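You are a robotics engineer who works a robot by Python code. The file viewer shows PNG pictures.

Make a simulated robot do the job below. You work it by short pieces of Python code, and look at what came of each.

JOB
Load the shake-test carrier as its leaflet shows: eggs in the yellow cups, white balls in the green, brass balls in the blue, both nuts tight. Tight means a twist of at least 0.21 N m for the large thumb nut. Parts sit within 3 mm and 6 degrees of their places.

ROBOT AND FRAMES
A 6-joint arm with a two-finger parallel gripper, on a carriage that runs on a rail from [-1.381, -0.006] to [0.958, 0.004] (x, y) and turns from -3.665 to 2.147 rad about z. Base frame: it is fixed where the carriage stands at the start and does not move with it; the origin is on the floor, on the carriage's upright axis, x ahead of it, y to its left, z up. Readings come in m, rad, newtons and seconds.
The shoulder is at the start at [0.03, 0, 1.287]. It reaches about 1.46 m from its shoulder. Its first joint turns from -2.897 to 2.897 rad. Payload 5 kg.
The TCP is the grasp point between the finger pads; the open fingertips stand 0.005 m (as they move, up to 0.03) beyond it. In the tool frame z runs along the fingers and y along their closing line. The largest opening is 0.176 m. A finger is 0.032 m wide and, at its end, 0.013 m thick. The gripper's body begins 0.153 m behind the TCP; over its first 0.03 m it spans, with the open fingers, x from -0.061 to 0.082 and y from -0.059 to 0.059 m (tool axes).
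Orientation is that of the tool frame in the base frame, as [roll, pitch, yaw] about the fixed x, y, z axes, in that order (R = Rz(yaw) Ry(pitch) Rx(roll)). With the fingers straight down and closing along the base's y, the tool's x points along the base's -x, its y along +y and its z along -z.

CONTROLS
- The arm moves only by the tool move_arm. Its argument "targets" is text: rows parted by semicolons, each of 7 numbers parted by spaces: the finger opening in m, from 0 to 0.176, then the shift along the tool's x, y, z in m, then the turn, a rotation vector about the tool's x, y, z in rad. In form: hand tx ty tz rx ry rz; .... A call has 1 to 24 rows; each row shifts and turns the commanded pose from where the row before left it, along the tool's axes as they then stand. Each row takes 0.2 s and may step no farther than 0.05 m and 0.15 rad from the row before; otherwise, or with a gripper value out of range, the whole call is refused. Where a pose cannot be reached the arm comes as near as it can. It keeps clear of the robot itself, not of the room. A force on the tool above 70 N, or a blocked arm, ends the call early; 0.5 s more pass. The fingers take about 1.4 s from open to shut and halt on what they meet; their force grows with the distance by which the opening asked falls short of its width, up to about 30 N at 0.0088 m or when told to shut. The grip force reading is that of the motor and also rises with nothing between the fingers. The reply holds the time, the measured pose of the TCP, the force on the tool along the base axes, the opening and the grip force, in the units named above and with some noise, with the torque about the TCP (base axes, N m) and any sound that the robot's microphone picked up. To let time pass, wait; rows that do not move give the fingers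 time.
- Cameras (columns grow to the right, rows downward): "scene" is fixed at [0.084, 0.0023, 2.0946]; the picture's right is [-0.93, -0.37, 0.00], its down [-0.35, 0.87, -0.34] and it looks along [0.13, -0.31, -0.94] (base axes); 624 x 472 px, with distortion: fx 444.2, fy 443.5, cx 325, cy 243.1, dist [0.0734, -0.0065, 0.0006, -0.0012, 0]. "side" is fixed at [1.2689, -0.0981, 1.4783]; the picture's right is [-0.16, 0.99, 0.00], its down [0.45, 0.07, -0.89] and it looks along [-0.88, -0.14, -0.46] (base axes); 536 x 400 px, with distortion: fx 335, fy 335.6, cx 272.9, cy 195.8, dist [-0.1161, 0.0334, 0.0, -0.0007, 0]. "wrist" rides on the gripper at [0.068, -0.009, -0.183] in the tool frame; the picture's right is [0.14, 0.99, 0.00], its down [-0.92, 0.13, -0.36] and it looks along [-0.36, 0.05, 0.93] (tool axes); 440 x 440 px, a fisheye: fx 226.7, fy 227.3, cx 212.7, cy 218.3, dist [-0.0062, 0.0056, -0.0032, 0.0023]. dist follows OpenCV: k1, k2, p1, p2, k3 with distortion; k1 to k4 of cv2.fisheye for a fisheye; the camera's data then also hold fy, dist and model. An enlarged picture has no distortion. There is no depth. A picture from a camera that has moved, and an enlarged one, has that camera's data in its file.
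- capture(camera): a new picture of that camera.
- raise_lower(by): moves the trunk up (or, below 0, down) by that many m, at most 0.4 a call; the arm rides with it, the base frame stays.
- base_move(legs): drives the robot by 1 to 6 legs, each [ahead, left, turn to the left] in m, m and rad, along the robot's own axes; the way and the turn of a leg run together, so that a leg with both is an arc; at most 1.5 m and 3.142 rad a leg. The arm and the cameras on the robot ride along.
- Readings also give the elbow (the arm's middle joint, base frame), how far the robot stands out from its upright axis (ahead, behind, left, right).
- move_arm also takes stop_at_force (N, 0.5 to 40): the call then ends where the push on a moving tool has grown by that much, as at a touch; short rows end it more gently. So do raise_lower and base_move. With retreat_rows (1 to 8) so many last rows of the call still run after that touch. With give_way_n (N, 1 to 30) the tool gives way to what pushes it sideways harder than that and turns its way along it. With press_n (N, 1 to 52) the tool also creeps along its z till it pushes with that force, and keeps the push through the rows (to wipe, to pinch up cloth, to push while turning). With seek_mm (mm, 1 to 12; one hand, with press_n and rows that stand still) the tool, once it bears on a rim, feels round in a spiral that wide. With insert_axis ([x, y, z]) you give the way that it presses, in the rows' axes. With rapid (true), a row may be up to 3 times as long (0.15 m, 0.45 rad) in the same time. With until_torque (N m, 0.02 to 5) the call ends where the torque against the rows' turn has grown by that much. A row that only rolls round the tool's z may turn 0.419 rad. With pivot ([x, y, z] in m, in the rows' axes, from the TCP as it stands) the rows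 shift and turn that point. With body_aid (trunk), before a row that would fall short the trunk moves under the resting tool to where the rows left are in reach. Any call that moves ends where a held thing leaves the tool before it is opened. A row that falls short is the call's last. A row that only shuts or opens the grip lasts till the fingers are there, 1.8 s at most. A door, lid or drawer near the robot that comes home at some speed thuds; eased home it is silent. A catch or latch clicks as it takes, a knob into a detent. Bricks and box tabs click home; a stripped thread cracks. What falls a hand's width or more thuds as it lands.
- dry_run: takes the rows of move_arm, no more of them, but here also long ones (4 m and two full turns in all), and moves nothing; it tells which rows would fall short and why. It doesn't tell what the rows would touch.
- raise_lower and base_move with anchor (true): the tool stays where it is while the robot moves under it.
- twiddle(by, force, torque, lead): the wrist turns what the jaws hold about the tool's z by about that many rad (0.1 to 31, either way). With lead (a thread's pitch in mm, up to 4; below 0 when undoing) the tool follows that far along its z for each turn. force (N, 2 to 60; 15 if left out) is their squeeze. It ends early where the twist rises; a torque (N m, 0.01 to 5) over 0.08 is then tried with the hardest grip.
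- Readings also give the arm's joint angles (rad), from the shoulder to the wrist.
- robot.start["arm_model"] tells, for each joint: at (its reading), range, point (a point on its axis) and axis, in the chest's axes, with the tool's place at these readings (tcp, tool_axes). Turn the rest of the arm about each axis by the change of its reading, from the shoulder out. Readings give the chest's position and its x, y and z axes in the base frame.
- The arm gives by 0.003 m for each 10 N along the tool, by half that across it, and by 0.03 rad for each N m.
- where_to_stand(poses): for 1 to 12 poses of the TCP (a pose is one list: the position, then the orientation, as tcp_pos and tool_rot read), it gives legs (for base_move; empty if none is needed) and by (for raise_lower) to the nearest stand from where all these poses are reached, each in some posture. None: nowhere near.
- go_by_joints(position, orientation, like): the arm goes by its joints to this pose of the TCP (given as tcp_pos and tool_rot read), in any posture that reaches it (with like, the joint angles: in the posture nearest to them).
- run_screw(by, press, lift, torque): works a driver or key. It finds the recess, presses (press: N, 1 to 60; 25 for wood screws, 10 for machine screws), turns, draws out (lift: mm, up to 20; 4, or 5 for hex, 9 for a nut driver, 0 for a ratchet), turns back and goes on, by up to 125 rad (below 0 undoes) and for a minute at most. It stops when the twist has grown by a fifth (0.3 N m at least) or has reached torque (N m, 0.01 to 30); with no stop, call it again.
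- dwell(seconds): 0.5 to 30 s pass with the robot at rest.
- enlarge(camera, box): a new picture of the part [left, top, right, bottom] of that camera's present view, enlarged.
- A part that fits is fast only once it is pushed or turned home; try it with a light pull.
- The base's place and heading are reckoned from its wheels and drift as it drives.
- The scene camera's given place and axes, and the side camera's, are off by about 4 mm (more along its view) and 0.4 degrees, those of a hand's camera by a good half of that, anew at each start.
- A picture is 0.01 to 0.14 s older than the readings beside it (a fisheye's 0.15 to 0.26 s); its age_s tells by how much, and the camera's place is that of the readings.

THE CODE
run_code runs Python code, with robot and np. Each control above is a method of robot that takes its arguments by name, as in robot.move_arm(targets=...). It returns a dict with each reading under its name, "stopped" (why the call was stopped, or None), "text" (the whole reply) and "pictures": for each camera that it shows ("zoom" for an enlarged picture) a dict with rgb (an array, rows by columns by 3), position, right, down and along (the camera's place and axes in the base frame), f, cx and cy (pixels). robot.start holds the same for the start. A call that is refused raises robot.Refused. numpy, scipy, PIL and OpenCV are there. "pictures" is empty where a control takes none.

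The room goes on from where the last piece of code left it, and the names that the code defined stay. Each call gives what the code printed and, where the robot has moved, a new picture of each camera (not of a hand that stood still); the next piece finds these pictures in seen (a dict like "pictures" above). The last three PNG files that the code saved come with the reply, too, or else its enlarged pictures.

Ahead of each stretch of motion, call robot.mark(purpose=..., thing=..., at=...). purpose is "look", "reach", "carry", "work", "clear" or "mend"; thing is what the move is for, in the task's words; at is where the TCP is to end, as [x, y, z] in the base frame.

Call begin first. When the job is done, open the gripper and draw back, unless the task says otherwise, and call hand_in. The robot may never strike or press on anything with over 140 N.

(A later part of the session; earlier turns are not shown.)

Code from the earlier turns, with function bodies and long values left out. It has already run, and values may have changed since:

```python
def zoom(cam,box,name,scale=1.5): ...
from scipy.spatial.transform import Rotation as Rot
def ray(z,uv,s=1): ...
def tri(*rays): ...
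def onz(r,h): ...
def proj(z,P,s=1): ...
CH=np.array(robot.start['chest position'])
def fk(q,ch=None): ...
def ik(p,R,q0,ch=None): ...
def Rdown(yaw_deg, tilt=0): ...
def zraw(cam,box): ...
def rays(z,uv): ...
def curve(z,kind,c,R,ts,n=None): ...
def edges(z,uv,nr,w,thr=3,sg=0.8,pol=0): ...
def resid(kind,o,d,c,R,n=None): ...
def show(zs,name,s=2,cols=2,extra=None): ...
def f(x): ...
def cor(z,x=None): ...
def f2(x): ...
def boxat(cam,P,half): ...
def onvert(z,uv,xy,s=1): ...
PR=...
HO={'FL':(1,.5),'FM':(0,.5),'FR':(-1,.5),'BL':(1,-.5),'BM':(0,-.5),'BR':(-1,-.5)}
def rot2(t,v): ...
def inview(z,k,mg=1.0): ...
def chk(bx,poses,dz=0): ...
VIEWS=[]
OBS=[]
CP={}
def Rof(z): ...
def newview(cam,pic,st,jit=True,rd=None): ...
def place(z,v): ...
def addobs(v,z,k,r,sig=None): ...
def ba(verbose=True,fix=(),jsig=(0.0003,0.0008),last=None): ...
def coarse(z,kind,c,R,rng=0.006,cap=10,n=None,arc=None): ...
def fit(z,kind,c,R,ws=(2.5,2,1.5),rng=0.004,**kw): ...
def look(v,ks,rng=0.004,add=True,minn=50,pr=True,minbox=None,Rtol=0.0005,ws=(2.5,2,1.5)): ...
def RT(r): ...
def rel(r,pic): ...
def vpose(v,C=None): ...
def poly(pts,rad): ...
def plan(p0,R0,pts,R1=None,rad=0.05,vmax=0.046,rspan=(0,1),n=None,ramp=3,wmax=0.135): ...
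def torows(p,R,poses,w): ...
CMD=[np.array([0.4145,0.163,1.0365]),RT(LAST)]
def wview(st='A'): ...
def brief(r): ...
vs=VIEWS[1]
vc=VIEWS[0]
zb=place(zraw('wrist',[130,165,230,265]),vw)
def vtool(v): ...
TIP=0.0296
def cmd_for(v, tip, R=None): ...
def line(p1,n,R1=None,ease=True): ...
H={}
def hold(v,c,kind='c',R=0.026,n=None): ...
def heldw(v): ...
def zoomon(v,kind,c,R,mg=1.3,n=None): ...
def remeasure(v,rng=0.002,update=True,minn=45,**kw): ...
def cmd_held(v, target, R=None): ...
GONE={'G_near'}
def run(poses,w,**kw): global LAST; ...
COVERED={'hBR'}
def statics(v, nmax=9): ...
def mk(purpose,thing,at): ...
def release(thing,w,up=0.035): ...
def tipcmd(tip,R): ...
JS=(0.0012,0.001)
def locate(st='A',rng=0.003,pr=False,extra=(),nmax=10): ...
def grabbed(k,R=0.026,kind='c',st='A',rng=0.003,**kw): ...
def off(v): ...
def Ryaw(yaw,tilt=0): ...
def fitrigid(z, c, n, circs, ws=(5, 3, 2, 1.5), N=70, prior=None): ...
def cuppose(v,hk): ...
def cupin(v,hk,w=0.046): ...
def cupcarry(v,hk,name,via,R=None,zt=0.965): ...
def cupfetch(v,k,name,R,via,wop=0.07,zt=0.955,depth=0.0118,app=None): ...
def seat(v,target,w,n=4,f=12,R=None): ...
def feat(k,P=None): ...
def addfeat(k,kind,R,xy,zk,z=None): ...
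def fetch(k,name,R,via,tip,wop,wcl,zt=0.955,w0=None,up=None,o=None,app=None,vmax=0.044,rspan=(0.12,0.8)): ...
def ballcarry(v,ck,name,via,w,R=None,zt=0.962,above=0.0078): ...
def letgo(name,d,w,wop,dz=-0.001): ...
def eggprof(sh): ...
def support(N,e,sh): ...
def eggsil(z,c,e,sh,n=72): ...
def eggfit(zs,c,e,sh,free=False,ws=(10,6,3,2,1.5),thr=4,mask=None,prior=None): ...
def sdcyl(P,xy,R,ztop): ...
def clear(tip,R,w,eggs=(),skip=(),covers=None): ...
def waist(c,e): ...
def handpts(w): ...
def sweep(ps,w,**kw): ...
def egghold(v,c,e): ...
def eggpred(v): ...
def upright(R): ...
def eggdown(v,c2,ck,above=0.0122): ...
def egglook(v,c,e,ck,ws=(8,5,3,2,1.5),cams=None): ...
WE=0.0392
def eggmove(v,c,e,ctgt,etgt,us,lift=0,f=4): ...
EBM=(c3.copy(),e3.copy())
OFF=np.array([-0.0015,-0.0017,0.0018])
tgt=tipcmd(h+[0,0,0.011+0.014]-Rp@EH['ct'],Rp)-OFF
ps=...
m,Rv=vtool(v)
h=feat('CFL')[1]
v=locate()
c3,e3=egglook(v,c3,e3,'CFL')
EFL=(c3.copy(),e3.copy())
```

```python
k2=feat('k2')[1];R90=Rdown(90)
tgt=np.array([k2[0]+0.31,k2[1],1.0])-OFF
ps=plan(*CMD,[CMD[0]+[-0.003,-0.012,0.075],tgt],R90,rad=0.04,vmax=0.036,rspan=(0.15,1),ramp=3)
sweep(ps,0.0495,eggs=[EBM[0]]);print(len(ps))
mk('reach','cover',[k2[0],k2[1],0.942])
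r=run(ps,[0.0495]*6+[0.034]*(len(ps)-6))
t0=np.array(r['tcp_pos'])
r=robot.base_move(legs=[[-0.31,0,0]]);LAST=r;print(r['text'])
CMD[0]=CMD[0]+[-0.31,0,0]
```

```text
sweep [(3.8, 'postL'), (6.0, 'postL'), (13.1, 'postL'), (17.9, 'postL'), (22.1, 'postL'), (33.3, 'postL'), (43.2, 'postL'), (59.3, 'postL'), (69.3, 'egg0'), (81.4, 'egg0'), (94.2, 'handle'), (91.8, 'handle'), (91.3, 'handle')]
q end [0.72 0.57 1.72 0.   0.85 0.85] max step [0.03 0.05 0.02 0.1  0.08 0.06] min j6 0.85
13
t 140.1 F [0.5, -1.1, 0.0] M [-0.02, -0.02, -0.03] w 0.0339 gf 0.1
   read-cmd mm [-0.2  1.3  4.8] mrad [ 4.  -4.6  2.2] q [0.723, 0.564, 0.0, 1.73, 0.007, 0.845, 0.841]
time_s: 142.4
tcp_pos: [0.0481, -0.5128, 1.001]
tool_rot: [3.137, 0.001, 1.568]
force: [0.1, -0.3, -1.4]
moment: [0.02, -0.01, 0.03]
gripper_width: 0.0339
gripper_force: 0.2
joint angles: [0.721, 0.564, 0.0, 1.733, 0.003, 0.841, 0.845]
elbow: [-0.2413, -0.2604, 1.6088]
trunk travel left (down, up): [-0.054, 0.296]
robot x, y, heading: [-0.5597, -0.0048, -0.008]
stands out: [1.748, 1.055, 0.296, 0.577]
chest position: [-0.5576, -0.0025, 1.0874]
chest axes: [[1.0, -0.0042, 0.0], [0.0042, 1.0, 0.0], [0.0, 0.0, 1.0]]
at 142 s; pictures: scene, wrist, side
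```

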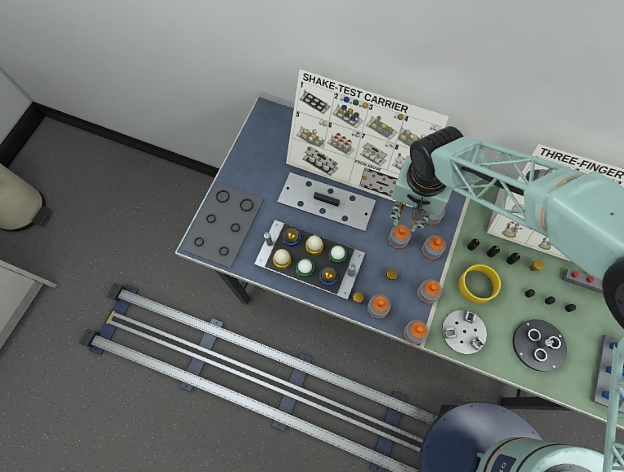

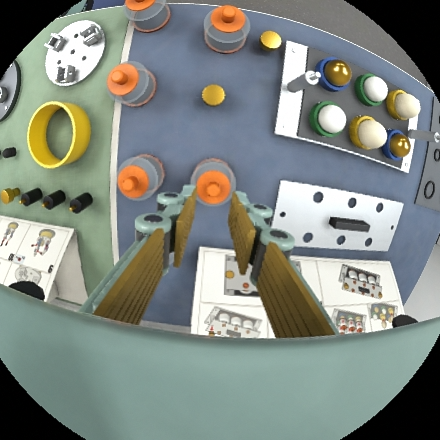

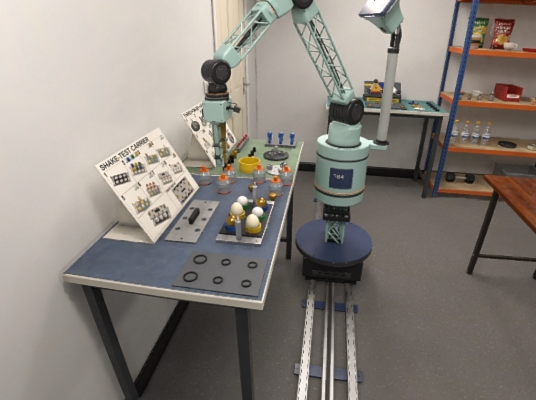

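```python
CP['stB']=np.zeros(4);CHA=CH+[-0.56,0,-0.2]
v=wview('B');look(v,['k2','nutA','k5','k4','k3','psR','pFR','pBR','pFM','bBR','bFR','bFM','nutB'],rng=0.007,minn=60)
ba(jsig=JS,last=1)
for hk in HO:
    addfeat('D'+hk,'c',0.026,feat('C'+hk)[1],'zcc');COVERED.add('C'+hk)
DK=['D'+hk for hk in HO]
look(vc,DK+['bBL','bBR','bFM','bFR'],rng=0.0015,minn=48);zsc=look.zs;look(v,['DBR','DFR','DBM','DFM'],rng=0.0015,minn=48);look(vs,['DFL','DFM','DFR'],rng=0.001,minn=48)
ba(jsig=JS,last=1)
for hk in HO: print(hk,(feat('D'+hk)[1]-feat('h'+hk)[1])*1000)
print('off',off(v)*1000,Rot.from_matrix(vtool(v)[1]@CMD[1].T).as_rotvec()*1000)
egglook(v,*EBM,'hBM');z1=egglook.zs;egglook(v,*EFL,'hFL')
show(z1+egglook.zs,'a.png',s=1.0,cols=3)
zk=zoomon(v,'c',feat('k2')[1]-[0,0,0.03],0.034);zk2=zoomon(v,'c',feat('k4')[1]-[0,0,0.04],0.04)
show([zk,zk2],'b.png',s=2)
```

```text
wrist k2 [ 0.64 -0.04] R 21.1 88 0.34 
wrist nutA [0.24 0.51] R 14.21 84 0.43 
wrist k5 [0.54 0.32] R 20.96 90 0.11 
wrist k4 [0.34 0.3 ] R 21.02 90 0.11 
wrist k3 [ 0.42 -0.4 ] R 21.1 86 0.2 
wrist psR [0.54 0.1 ] R 4.77 90 0.05 
wrist pFR [0.15 0.33] R 9.74 90 0.04 
wrist pBR [0.5  0.17] R 9.75 90 0.05 
wrist pFM [-0.26  0.41] R 9.72 90 0.04 
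wrist bBR [0.45 0.1 ] R 19.85 90 0.1 
wrist bFR [-2.63 -0.04] R 19.67 47 0.34 BAD
wrist bFM [-0.21 -0.08] R 19.84 80 0.13 
wrist nutB [0.19 0.18] R 14.21 90 0.26 
rms 0.45 outliers []
{'cx': (0.2702, 0.0004), 'cy': (-0.3545, 0.0003), 'cth': (0.0056, 0.0009), 'zh': (0.8678, 0.0005), 'zcup': (0.8718, 0.0005)}
scene [-0.3597 -3.5824 -3.8132  2.834   3.971   4.1959] sd [1.28 1.14 0.65 0.82 0.96 0.78]
side [-0.8216  0.1155  2.5493  0.5121 -1.9479 -2.4284] sd [1.   0.72 0.6  0.46 0.82 0.58]
wrist [ 0.5165  0.6218  1.7191  2.9263 -2.4482  1.2252] sd [0.38 0.35 0.47 0.48 0.44 0.73]
st0 [ 0.8457  0.743   0.4737 -0.0224] sd [1.54 1.64 1.75 0.3 ]
stB [-0.9042 -0.3087 -0.7793 -0.0124] sd [1.25 1.29 1.11 0.29]
j54 [-0.013  -0.0045 -0.1985  0.2351 -1.8925 -0.0076] sd [1.19 1.19 0.39 0.81 0.79 0.99]
scene DFL [-0.01 -0.01] R 25.99 73 0.28 
scene DFM [-0.84  0.06] R 25.99 90 0.17 
scene DFR [ 0.21 -0.09] R 25.97 88 0.13 
scene DBL [-0.07 -0.02] R 25.98 90 0.14 
scene DBM [ 0.18 -0.35] R 26.02 74 0.26 
scene DBR [ 0.13 -0.04] R 25.95 87 0.12 
scene bBL [-0.18  0.15] R 19.79 73 0.19 
scene bBR [0.15 0.03] R 19.85 90 0.13 
scene bFM [-0.05  0.04] R 19.88 90 0.12 
scene bFR [0.01 0.09] R 19.8 80 0.22 
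wrist DBR [ 0.12 -0.16] R 25.94 73 0.13 
wrist DFR [ 0.06 -0.14] R 25.94 67 0.1 
wrist DBM [ 0.01 -0.39] R 25.94 61 0.08 
wrist DFM [-1.04 -0.15] R 25.9 66 0.1 
side DFL [0.09 0.02] R 26.09 62 0.15 
side DFM [-0.82  0.16] R 25.99 42 0.12 BAD
side DFR [0.03 0.07] R 25.98 55 0.15 
rms 0.44 outliers []
{'cx': (0.2702, 0.0004), 'cy': (-0.3545, 0.0003), 'cth': (0.0055, 0.0009), 'zh': (0.8678, 0.0005), 'zcup': (0.8718, 0.0005)}
scene [-0.2309 -3.709  -3.8428  2.7482  3.896   4.3307] sd [1.25 1.11 0.65 0.79 0.94 0.75]
side [-0.9661  0.1495  2.5868  0.5304 -1.8499 -2.3509] sd [0.97 0.71 0.6  0.45 0.79 0.57]
wrist [ 0.5078  0.6504  1.7452  2.9331 -2.4935  1.3387] sd [0.38 0.35 0.47 0.48 0.42 0.71]
st0 [ 0.8752  0.695   0.4375 -0.0217] sd [1.54 1.63 1.75 0.3 ]
stB [-0.9718 -0.3104 -0.759  -0.0099] sd [1.24 1.28 1.1  0.29]
j54 [-0.014  -0.0045 -0.1578  0.4025 -2.0383 -0.0074] sd [1.19 1.19 0.38 0.77 0.77 0.99]
FL [-0.5256  0.1573 16.0059]
FM [-0.6206 -0.3934 16.0059]
FR [ 0.2342 -0.4976 16.0059]
BL [-0.0056 -0.5336 16.0059]
BM [-0.0837 -0.5245 16.0059]
BR [-0.6205 -0.1456 16.0059]
off [-1.7648 -3.9284  4.4042] [-0.7355 -8.694  -2.5066]
axis [ 0.0121 -0.044   0.999 ] tilt 2.62 [(55, 0.19), (59, 0.33), (70, 0.21)] egg-rim [ 0.14 -2.52 27.03]
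axis [-0.0256 -0.0619  0.9978] tilt 3.84 [(62, 0.25), (51, 0.3), (71, 0.15)] egg-rim [-0.71 -2.34 26.93]
at 142 s; pictures: a.png, b.png
```

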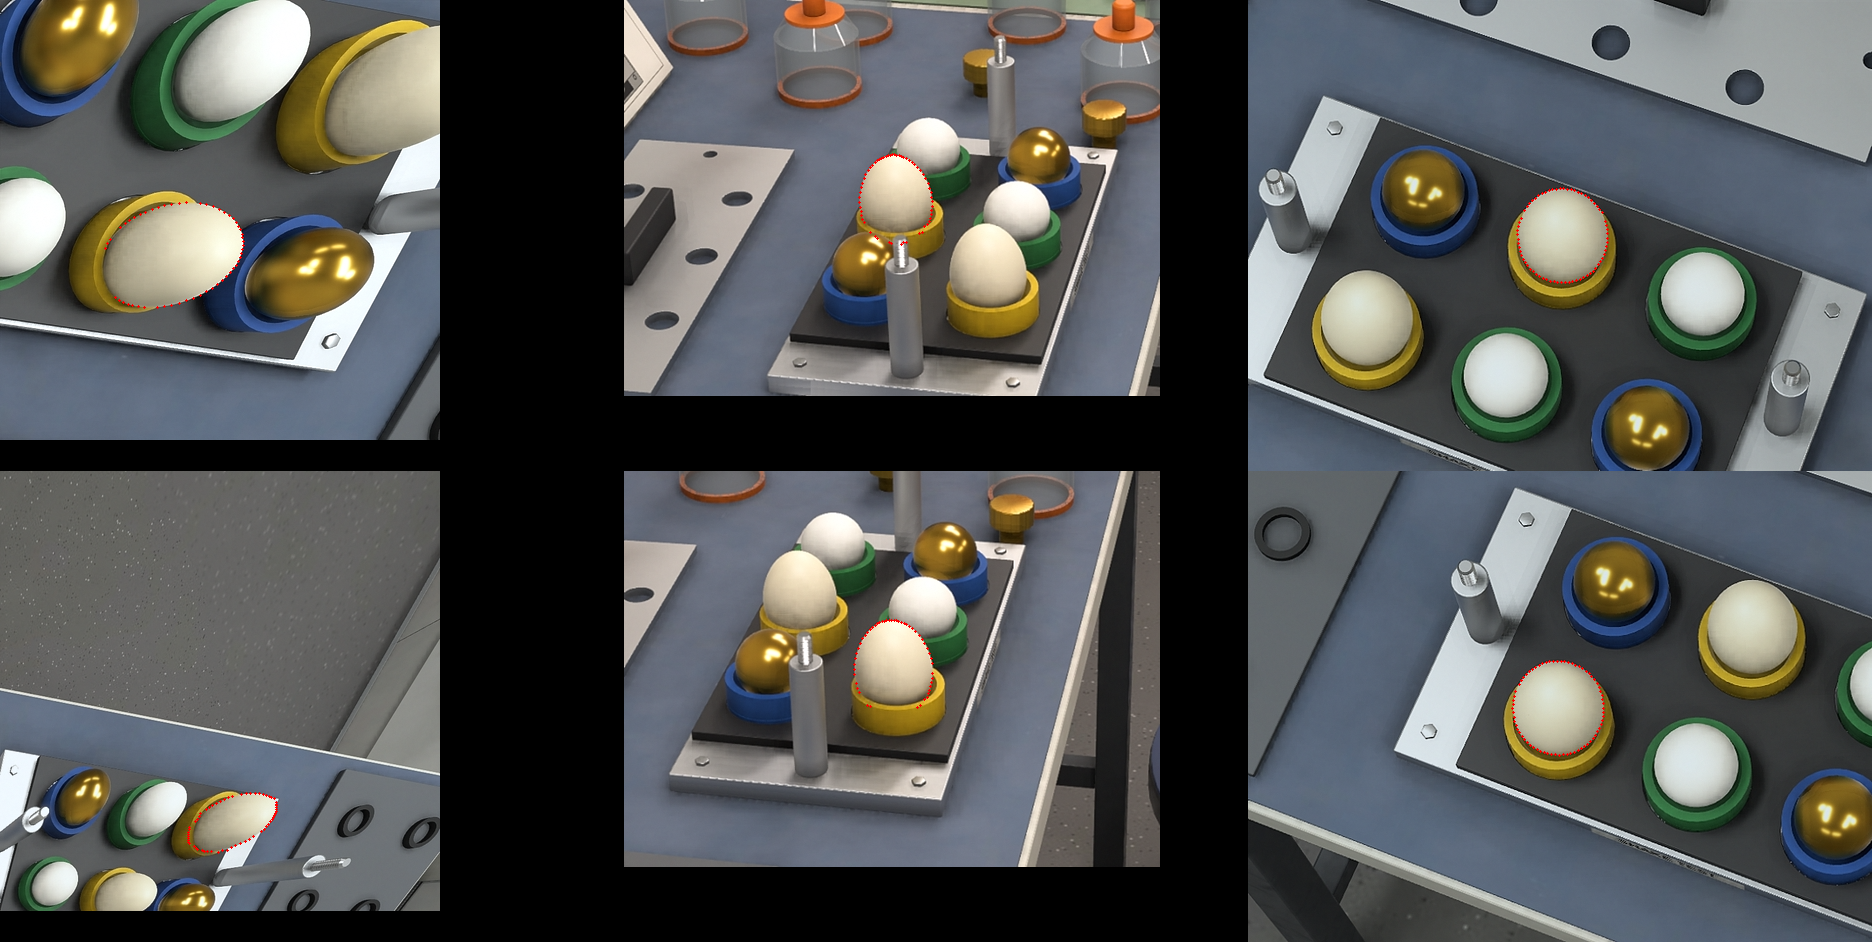

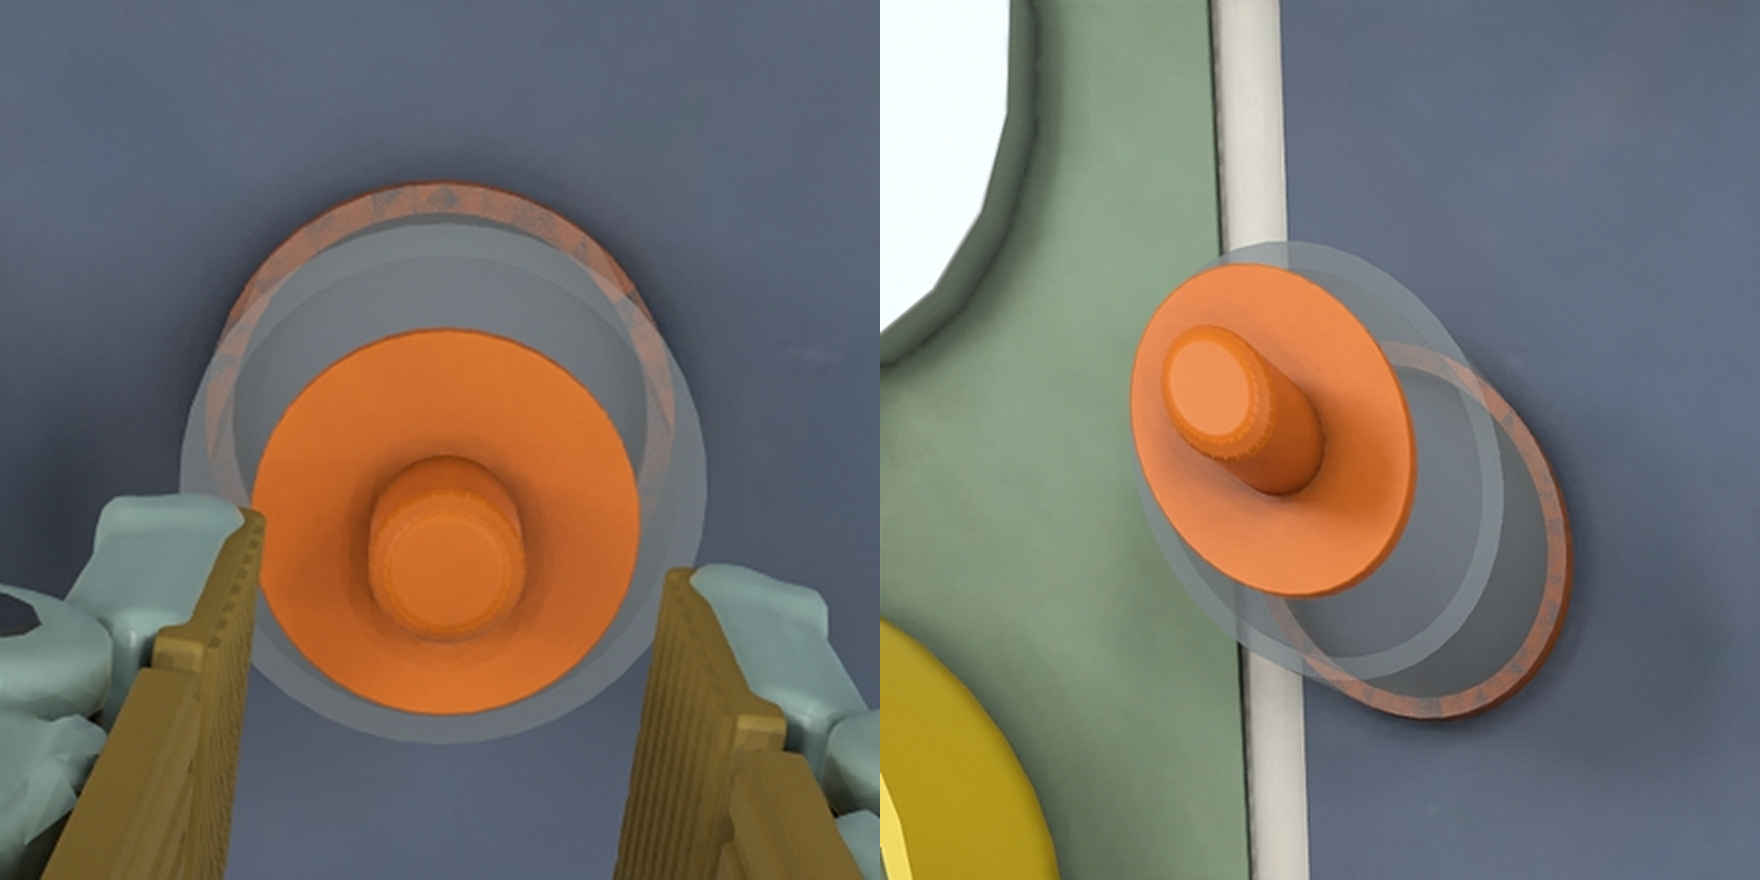

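```python
m,Rv=vtool(v)
def tipz(z,v,uv,s=2,x=0.0159):
    m,Rv=vtool(v);o,d=ray(z,uv,s);o=Rv.T@(o-m);d=Rv.T@d;return (o+d*(x-o[0])/d[0])*1000
print(tipz(zk,v,(264,512)),tipz(zk,v,(668,571)))
v4=VIEWS[4];print(tipz(place(zb,v4),v4,(427,184)) if 0 else '')
ZT=PR['zcup']-0.021
for k,z in (('k4',zk2),('k2',zk)):
    c=feat(k)[1]
    for nm,R_,zz,arc in (('in',0.0265,ZT+0.004,(-60,110) if k=='k4' else (40,140)),('out',0.030,ZT+0.004,(-60,110) if k=='k4' else (30,150)),('outbot',0.030,ZT,(-40,40) if k=='k4' else (60,120))):
        ts=np.radians(np.linspace(*arc,40));cc=np.r_[c[:2],zz];uv=proj(z,curve(z,'c',cc,R_,ts));nr=proj(z,curve(z,'c',cc,R_*1.01,ts))-uv;nr/=np.linalg.norm(nr,axis=1)[:,None]
        e,ok=edges(z,uv,nr,3,2);d=rays(z,e[ok]);P=z['position']+d*((zz-z['position'][2])/d[:,2])[:,None]
        print(k,nm,np.round(np.linalg.norm(P[:,:2]-c[:2],axis=1)[::3]*1000,2));z['_draw'].append(e[ok])
zs_=place(zraw('side',boxat('side',m,24)),vs);zc_=place(zraw('scene',boxat('scene',m,26)),vc)
for z in (zs_,zc_): z['_draw']=[proj(z,np.array([m+Rv@[x,y,0] for x in (-.016,.016) for y in (-.017,.017)]))]
show([zs_,zc_],'a.png',s=1.5)
```

```text
[ 15.9   -17.297   0.778] [15.9    16.6224 -0.6692]

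k4 in [26.5  26.54 26.51 26.51 26.51 26.58 26.48 26.52 26.53 26.68 26.54 26.56 26.63]
k4 out [29.97 29.97 29.93 29.94 29.92 29.98 29.93 30.04 29.92 30.02 29.93 29.97]
k4 outbot [28.98 29.04 29.16 29.19 29.4  29.59 29.68]
k2 in [26.31 26.28 26.89 26.38 25.84 26.31 26.41 26.34 26.35 26.38 26.41 26.46 26.52]
k2 out [29.82 29.71 29.78 29.75 29.75 29.75 29.73 29.75 29.79 29.79 29.9  29.94 29.98 30.08]
k2 outbot [29.51 29.45 29.48 29.4  29.39 29.37 29.4  29.4  29.43 29.39 29.48]
at 142 s; pictures: a.png
```

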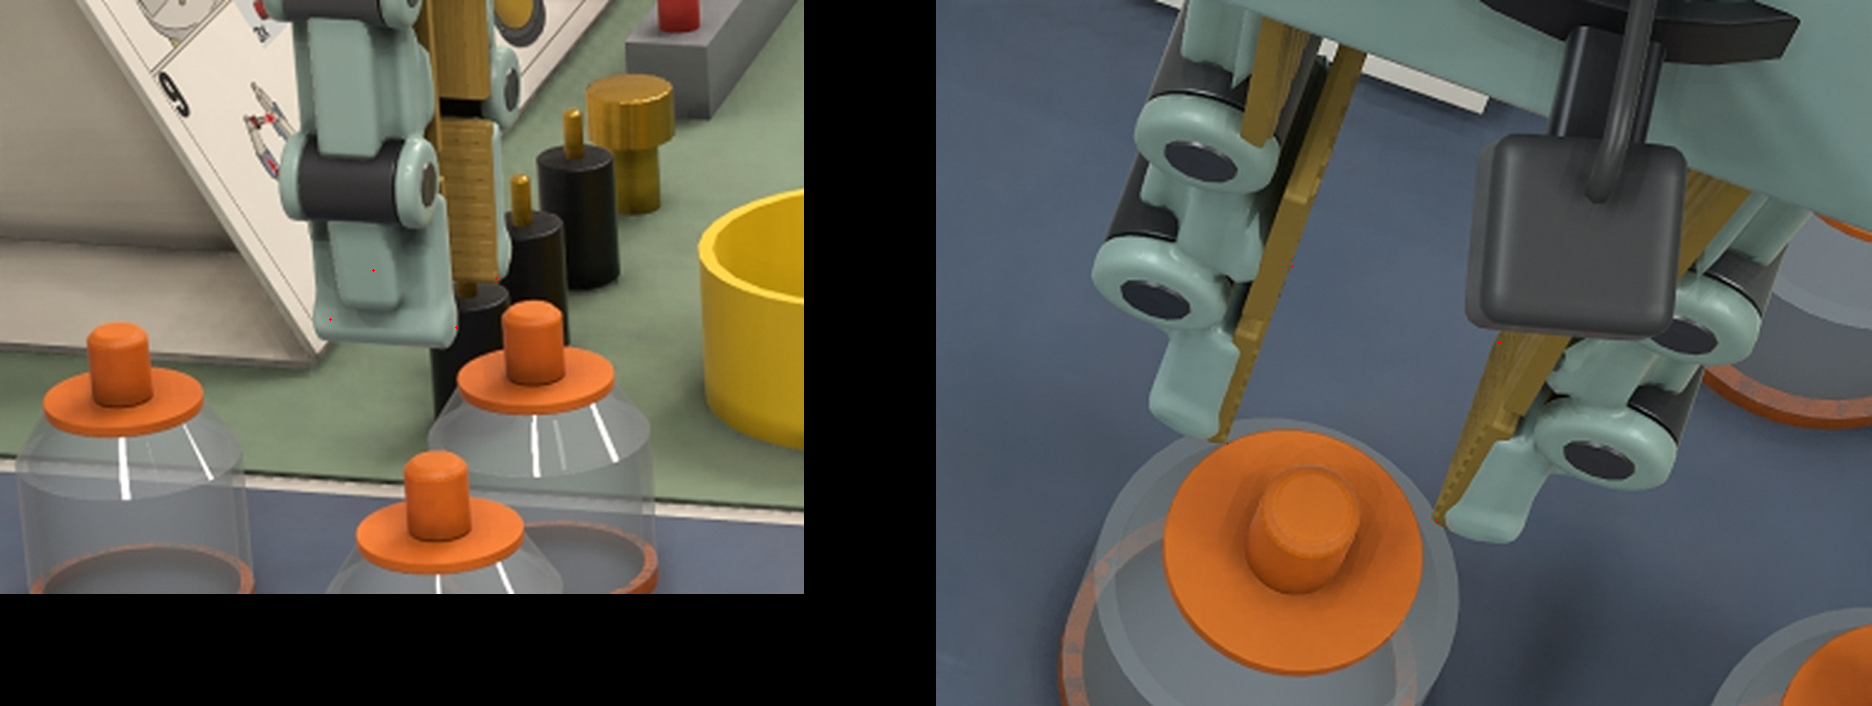

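```python
o_=off(v);CMD[0]=CMD[0]+o_;CMD[1]=Rot.from_rotvec([-0.0005,-0.005,-0.002]).as_matrix()@CMD[1]
v['rd']['cmd']=[CMD[0].copy(),CMD[1].copy()];OFF=np.zeros(3)
def locate(st='B',rng=0.003,pr=False,extra=(),nmax=10):
    v=wview(st);ks=statics(v,nmax)+list(extra);o=look(v,ks,rng=rng,pr=pr,minn=60);locate.zs=look.zs
    ba(jsig=JS,verbose=False)
    e=np.array([e for o_,e in zip(OBS,ba.r) if o_['v']==v['id']])
    m,Rv=vtool(v);c0,R0=v['rd']['cmd']
    print('view',v['id'],list(o),'maxres',np.round(np.abs(e).max(),1) if len(e) else None,'vis-cmd',np.round((m-c0-R0[:,2]*TIP)*1000,2),'rot',np.round(Rot.from_matrix(Rv@R0.T).as_rotvec()*1000,1),'jit',np.round(CP['j%d'%v['id']]*1000,1))
    return v
WK=0.0075
c=feat('k2')[1];tgt=tipcmd(c+[0,0,0.0018],R90)
ps=plan(*CMD,[tgt+[0,0,0.03],tgt],R90,rad=0.01,vmax=0.02,rspan=(0,0.6))
r=run(ps+[ps[-1]]*3,[0.034]*len(ps)+[WK]*3)
GONE.add('k2');H.update(tmp=1);v=locate()
z=zoomon(v,'c',c-[0,0,0.03],0.034,1.25)
show([z,zoomon(vs,'c',c,0.03)],'a.png',s=1.8)
```

```text
t 144.7 F [0.1, 0.1, 0.6] M [0.0, 0.04, -0.06] w 0.0159 gf 22.9
   > mean force: [0.0, -0.15, -0.12]
   read-cmd mm [ 1.8  1.1 -1.2] mrad [-1.  -3.6 -2.8] q [0.717, 0.621, 0.0, 1.777, 0.003, 0.742, 0.848]
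view 55 ['k3', 'nutA', 'psR', 'k4', 'pFR', 'bBR', 'DBR', 'pBR', 'nutB'] maxres 0.8 vis-cmd [ 0.19 -0.07 -0.36] rot [ 1.5 -5.1 -2.4] jit [ 0.4 -0.4 -1.   0.5  0.6  0.1]
at 145 s; pictures: scene, wrist, side, a.png
```

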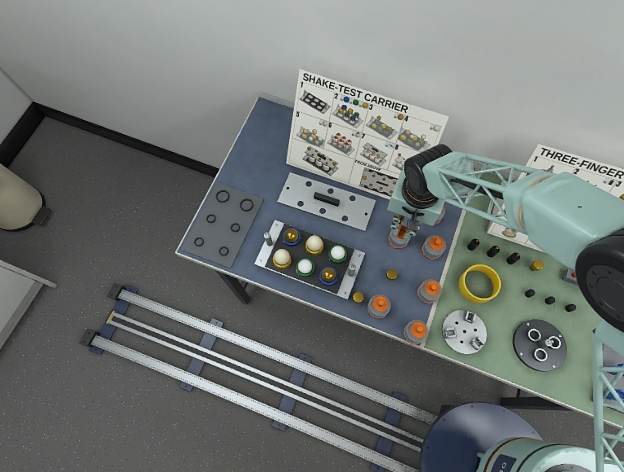

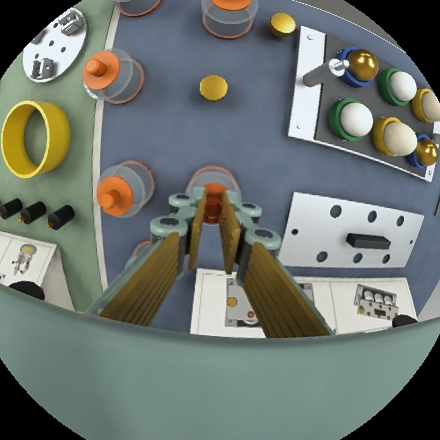

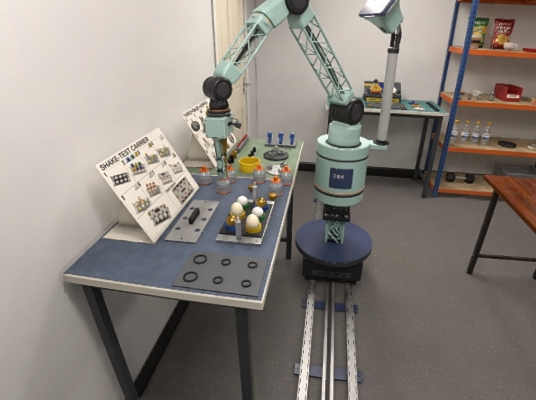

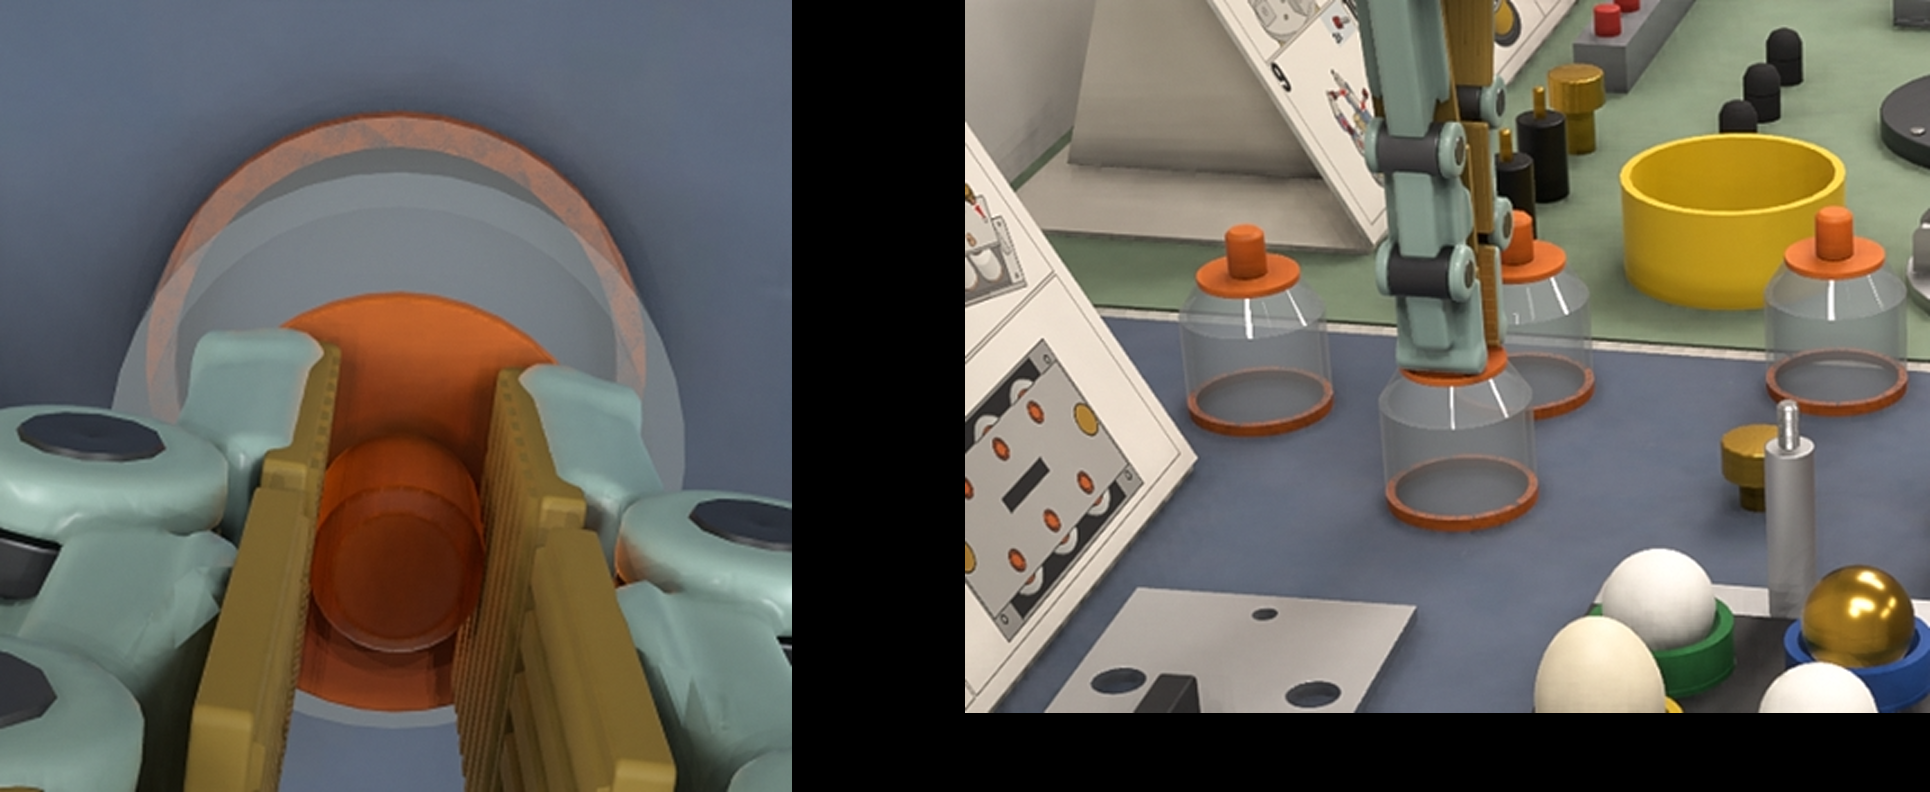

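```python
def ringfit(z,c,n,v,ws=(4,2.5,1.5),rng=0.0015,half=88):
    az=np.degrees(np.arctan2(*vtool(v)[1][1::-1,0]));arc=(az-half,az+half)
    a=fit(z,'c',c,0.0265,ws=ws,rng=rng,freeR=False,arc=arc,n=n,N=70,thr=2)
    b=fit(z,'c',a['c'],0.0299,ws=(1.5,1.5),rng=0,freeR=False,arc=arc,n=n,N=70,thr=2)
    print('   ring in',np.round((a['c']-c)*1000,2),a['n'],round(a['rms'],2),'out',np.round((b['c']-c)*1000,2),b['n'],round(b['rms'],2))
    return a['c'],a['n']
def covergrabbed(v,k):
    c=np.r_[feat(k)[1][:2],ZT+0.004];z=zoomon(v,'c',c,0.03,1.2);c2,_=ringfit(z,c,np.array([0,0,1.]),v);hold(v,c2,'c',0.0265)
    m,Rv=vtool(v);print('ring in tool',np.round(Rv.T@(c2-m)*1000,2));covergrabbed.z=z
covergrabbed(v,'k2')
ZHI=1.048
def covercarry(v,hk,via,R=None,zt=ZHI):
    h=feat('D'+hk)[1];tgt=cmd_held(v,h+[0,0,0.004+0.005],R);mk('carry','cover',tgt-[0,0,0.021])
    ps=plan(*CMD,[np.r_[CMD[0][:2],zt]]+via+[np.r_[tgt[:2],zt],tgt],R,rad=0.03,vmax=0.04,ramp=3.5,rspan=(0.2,0.8))
    r=run(ps+[ps[-1]]*2,WK);COVERED.update({'D'+hk,'b'+hk})
    v=locate();c,n=heldw(v);z=zoomon(v,'c',c,0.03,1.2);c2,nn=ringfit(z,c,n,v);covercarry.z=z
    if nn>40: hold(v,c2,'c',0.0265,n)
    print('ring-cup',np.round((heldw(v)[0]-feat('D'+hk)[1])*1000,2),'axis',n);return v
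v=covercarry(v,'BL',[[0.2,-0.48,1.03]],zt=1.03)
c=heldw(v)[0];zz=[zoomon(vv,'c',c,0.03) for vv in (vs,vc)]
for z in zz:
    r1=fit(z,'c',c,0.0299,rng=0.001,freeR=False)
    if r1: print(z['cam'],(r1['c']-c)*1000,r1['n'])
show([covergrabbed.z,covercarry.z]+zz,'a.png',s=1.4,cols=2)
```

```text
ring in [ 0.09 -0.27  0.  ] 66 0.21 out [ 0.08 -0.23  0.  ] 68 0.27
ring in tool [-0.28 -0.39 57.45]
t 148.1 F [-0.9, 0.4, -0.5] M [-0.02, 0.01, 0.0] w 0.0159 gf 22.7
   > mean force: [0.0, 0.08, -0.98]
   read-cmd mm [1.  0.7 0.6] mrad [-1.  -3.6 -2.8] q [0.414, 0.838, 0.0, 1.211, 0.002, 1.089, 1.154]
view 56 ['DBM', 'DFL', 'bFM', 'DFM', 'pFL', 'bBR', 'DBR', 'bFR', 'DFR', 'pBL'] maxres 1.1 vis-cmd [ 0.39  0.28 -0.72] rot [ 1.8 -4.5 -1.7] jit [ 0.2  0.1 -0.8  0.  -0.4  0.6]
   ring in [ 0.1  -0.01  0.  ] 64 0.23 out [0.07 0.03 0.  ] 65 0.43
ring-cup [0.27 0.35 8.62] axis [ 0.0006 -0.0004  1.    ]
side [-0.8978 -0.5179  0.    ] 55
scene [-0.0042 -0.168   0.    ] 49
at 148 s; pictures: scene, wrist, side, a.png
```

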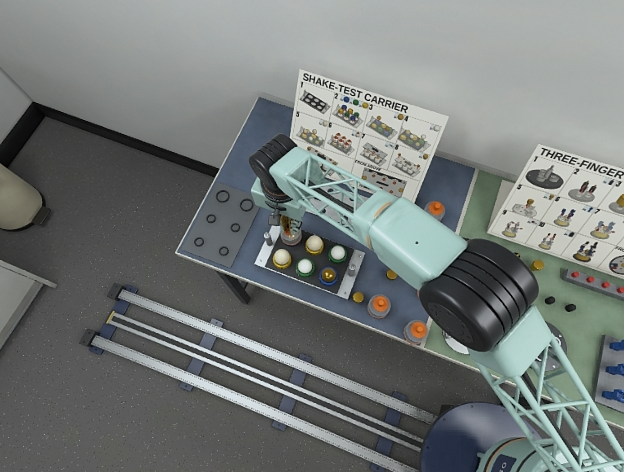

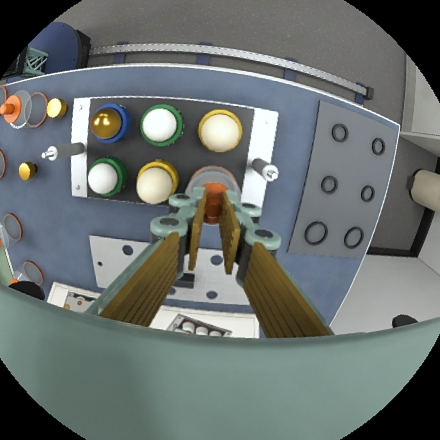

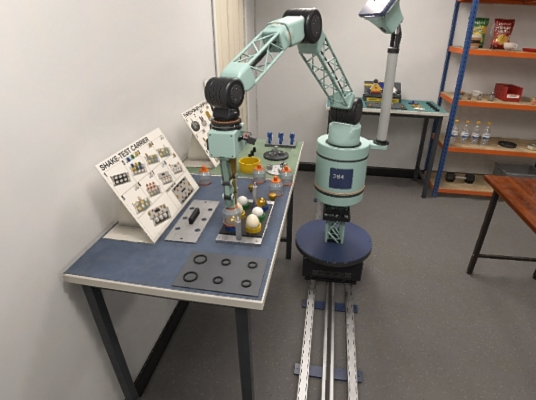

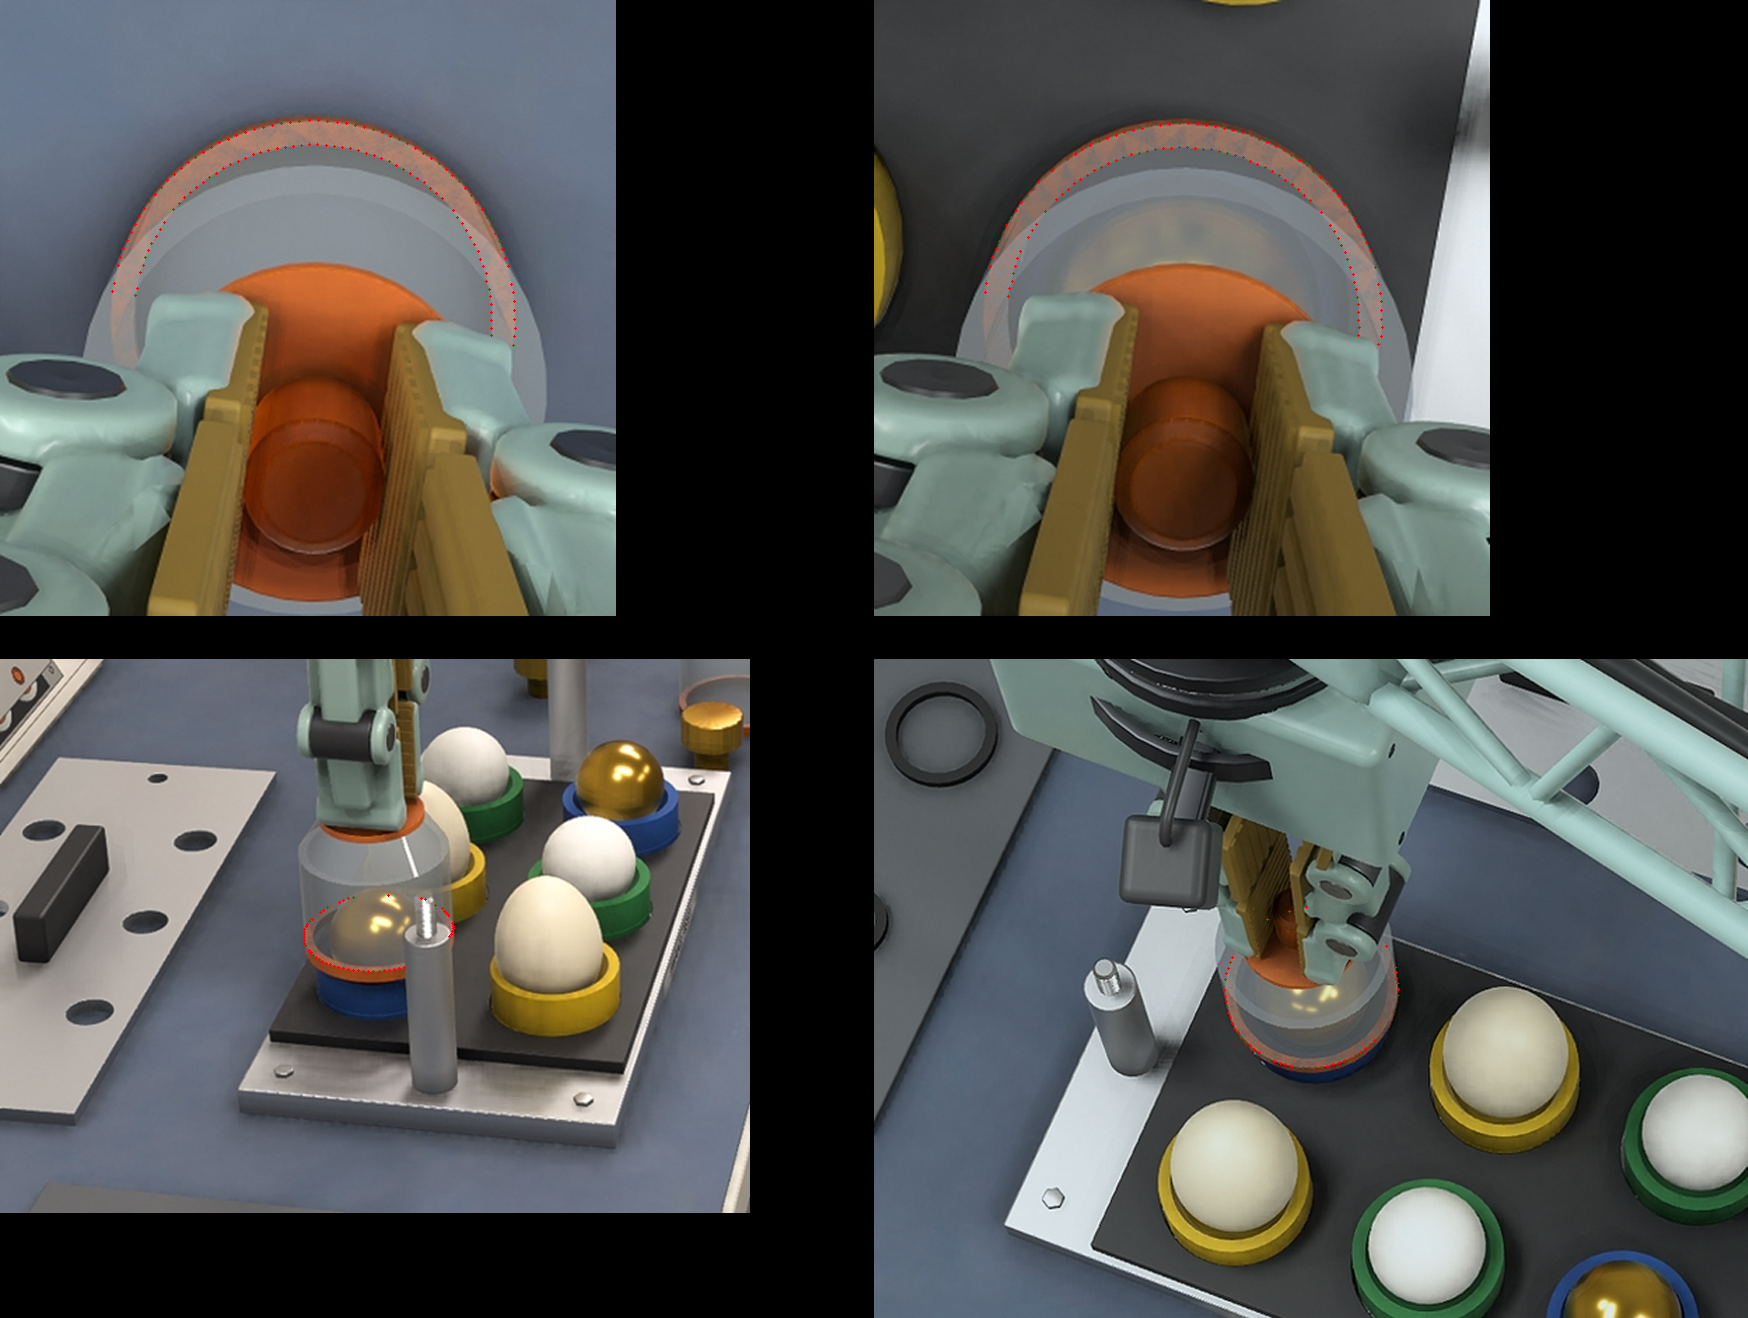

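```python
RB=np.array([0,0.00015,0])
def coverdown(v,hk,f=4):
    h=feat('D'+hk)[1]+RB;tgt=cmd_held(v,[h[0],h[1],PR['zh']+0.004+0.0002]);c0=CMD[0].copy()
    ps=[(np.r_[tgt[:2],c0[2]+(tgt[2]-c0[2])*u],CMD[1]) for u in (0.1,0.22,0.38,0.6,0.82,0.95,1,1)]
    r=run(ps,WK,stop_at_force=f)
    v=locate();c,n=heldw(v);z=zoomon(v,'c',c,0.03,1.2);c2,nn=ringfit(z,c,n,v,rng=0.003);coverdown.z=z
    d=(c2-feat('h'+hk)[1])*1000;print('ring-hole',np.round(d,2),'cup-hole',np.round((feat('D'+hk)[1]-feat('h'+hk)[1])*1000,2));return v,d
v,d=coverdown(v,'BL')
show([coverdown.z,zoomon(vs,'c',heldw(v)[0],0.03)],'a.png',s=1.5)
```

```text
t 149.8 F [0.8, 0.1, -0.8] M [0.01, 0.08, -0.03] w 0.0159 gf 22.6
   read-cmd mm [2.2 0.8 0.1] mrad [-1.  -3.6 -2.8] q [0.415, 0.852, 0.0, 1.227, 0.002, 1.059, 1.152]
view 57 ['DFL', 'bFM', 'DFM', 'pFL', 'bBR', 'DBR', 'DFR', 'pBL'] maxres 0.5 vis-cmd [ 0.11 -0.17  0.76] rot [ 1.  -4.1 -2. ] jit [ 0.4  0.7  0.8  0.3 -0.1  0.7]
Traceback (most recent call last):
  File "code77", line 9, in <module>
    v,d=coverdown(v,'BL')
        ~~~~~~~~~^^^^^^^^
  File "code77", line 7, in coverdown
    v=locate();c,n=heldw(v);z=zoomon(v,'c',c,0.03,1.2);c2,nn=ringfit(z,c,n,v,rng=0.003);coverdown.z=z
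                                                             ~~~~~~~^^^^^^^^^^^^^^^^^^^
  File "code76", line 6, in ringfit
    print('   ring in',np.round((a['c']-c)*1000,2),a['n'],round(a['rms'],2),'out',np.round((b['c']-c)*1000,2),b['n'],round(b['rms'],2))
                                                                                            ~^^^^^
TypeError: 'NoneType' object is not subscriptable
at 150 s; pictures: scene, wrist, side, 702_zoom.png, 703_zoom.png, 704_zoom.png
```

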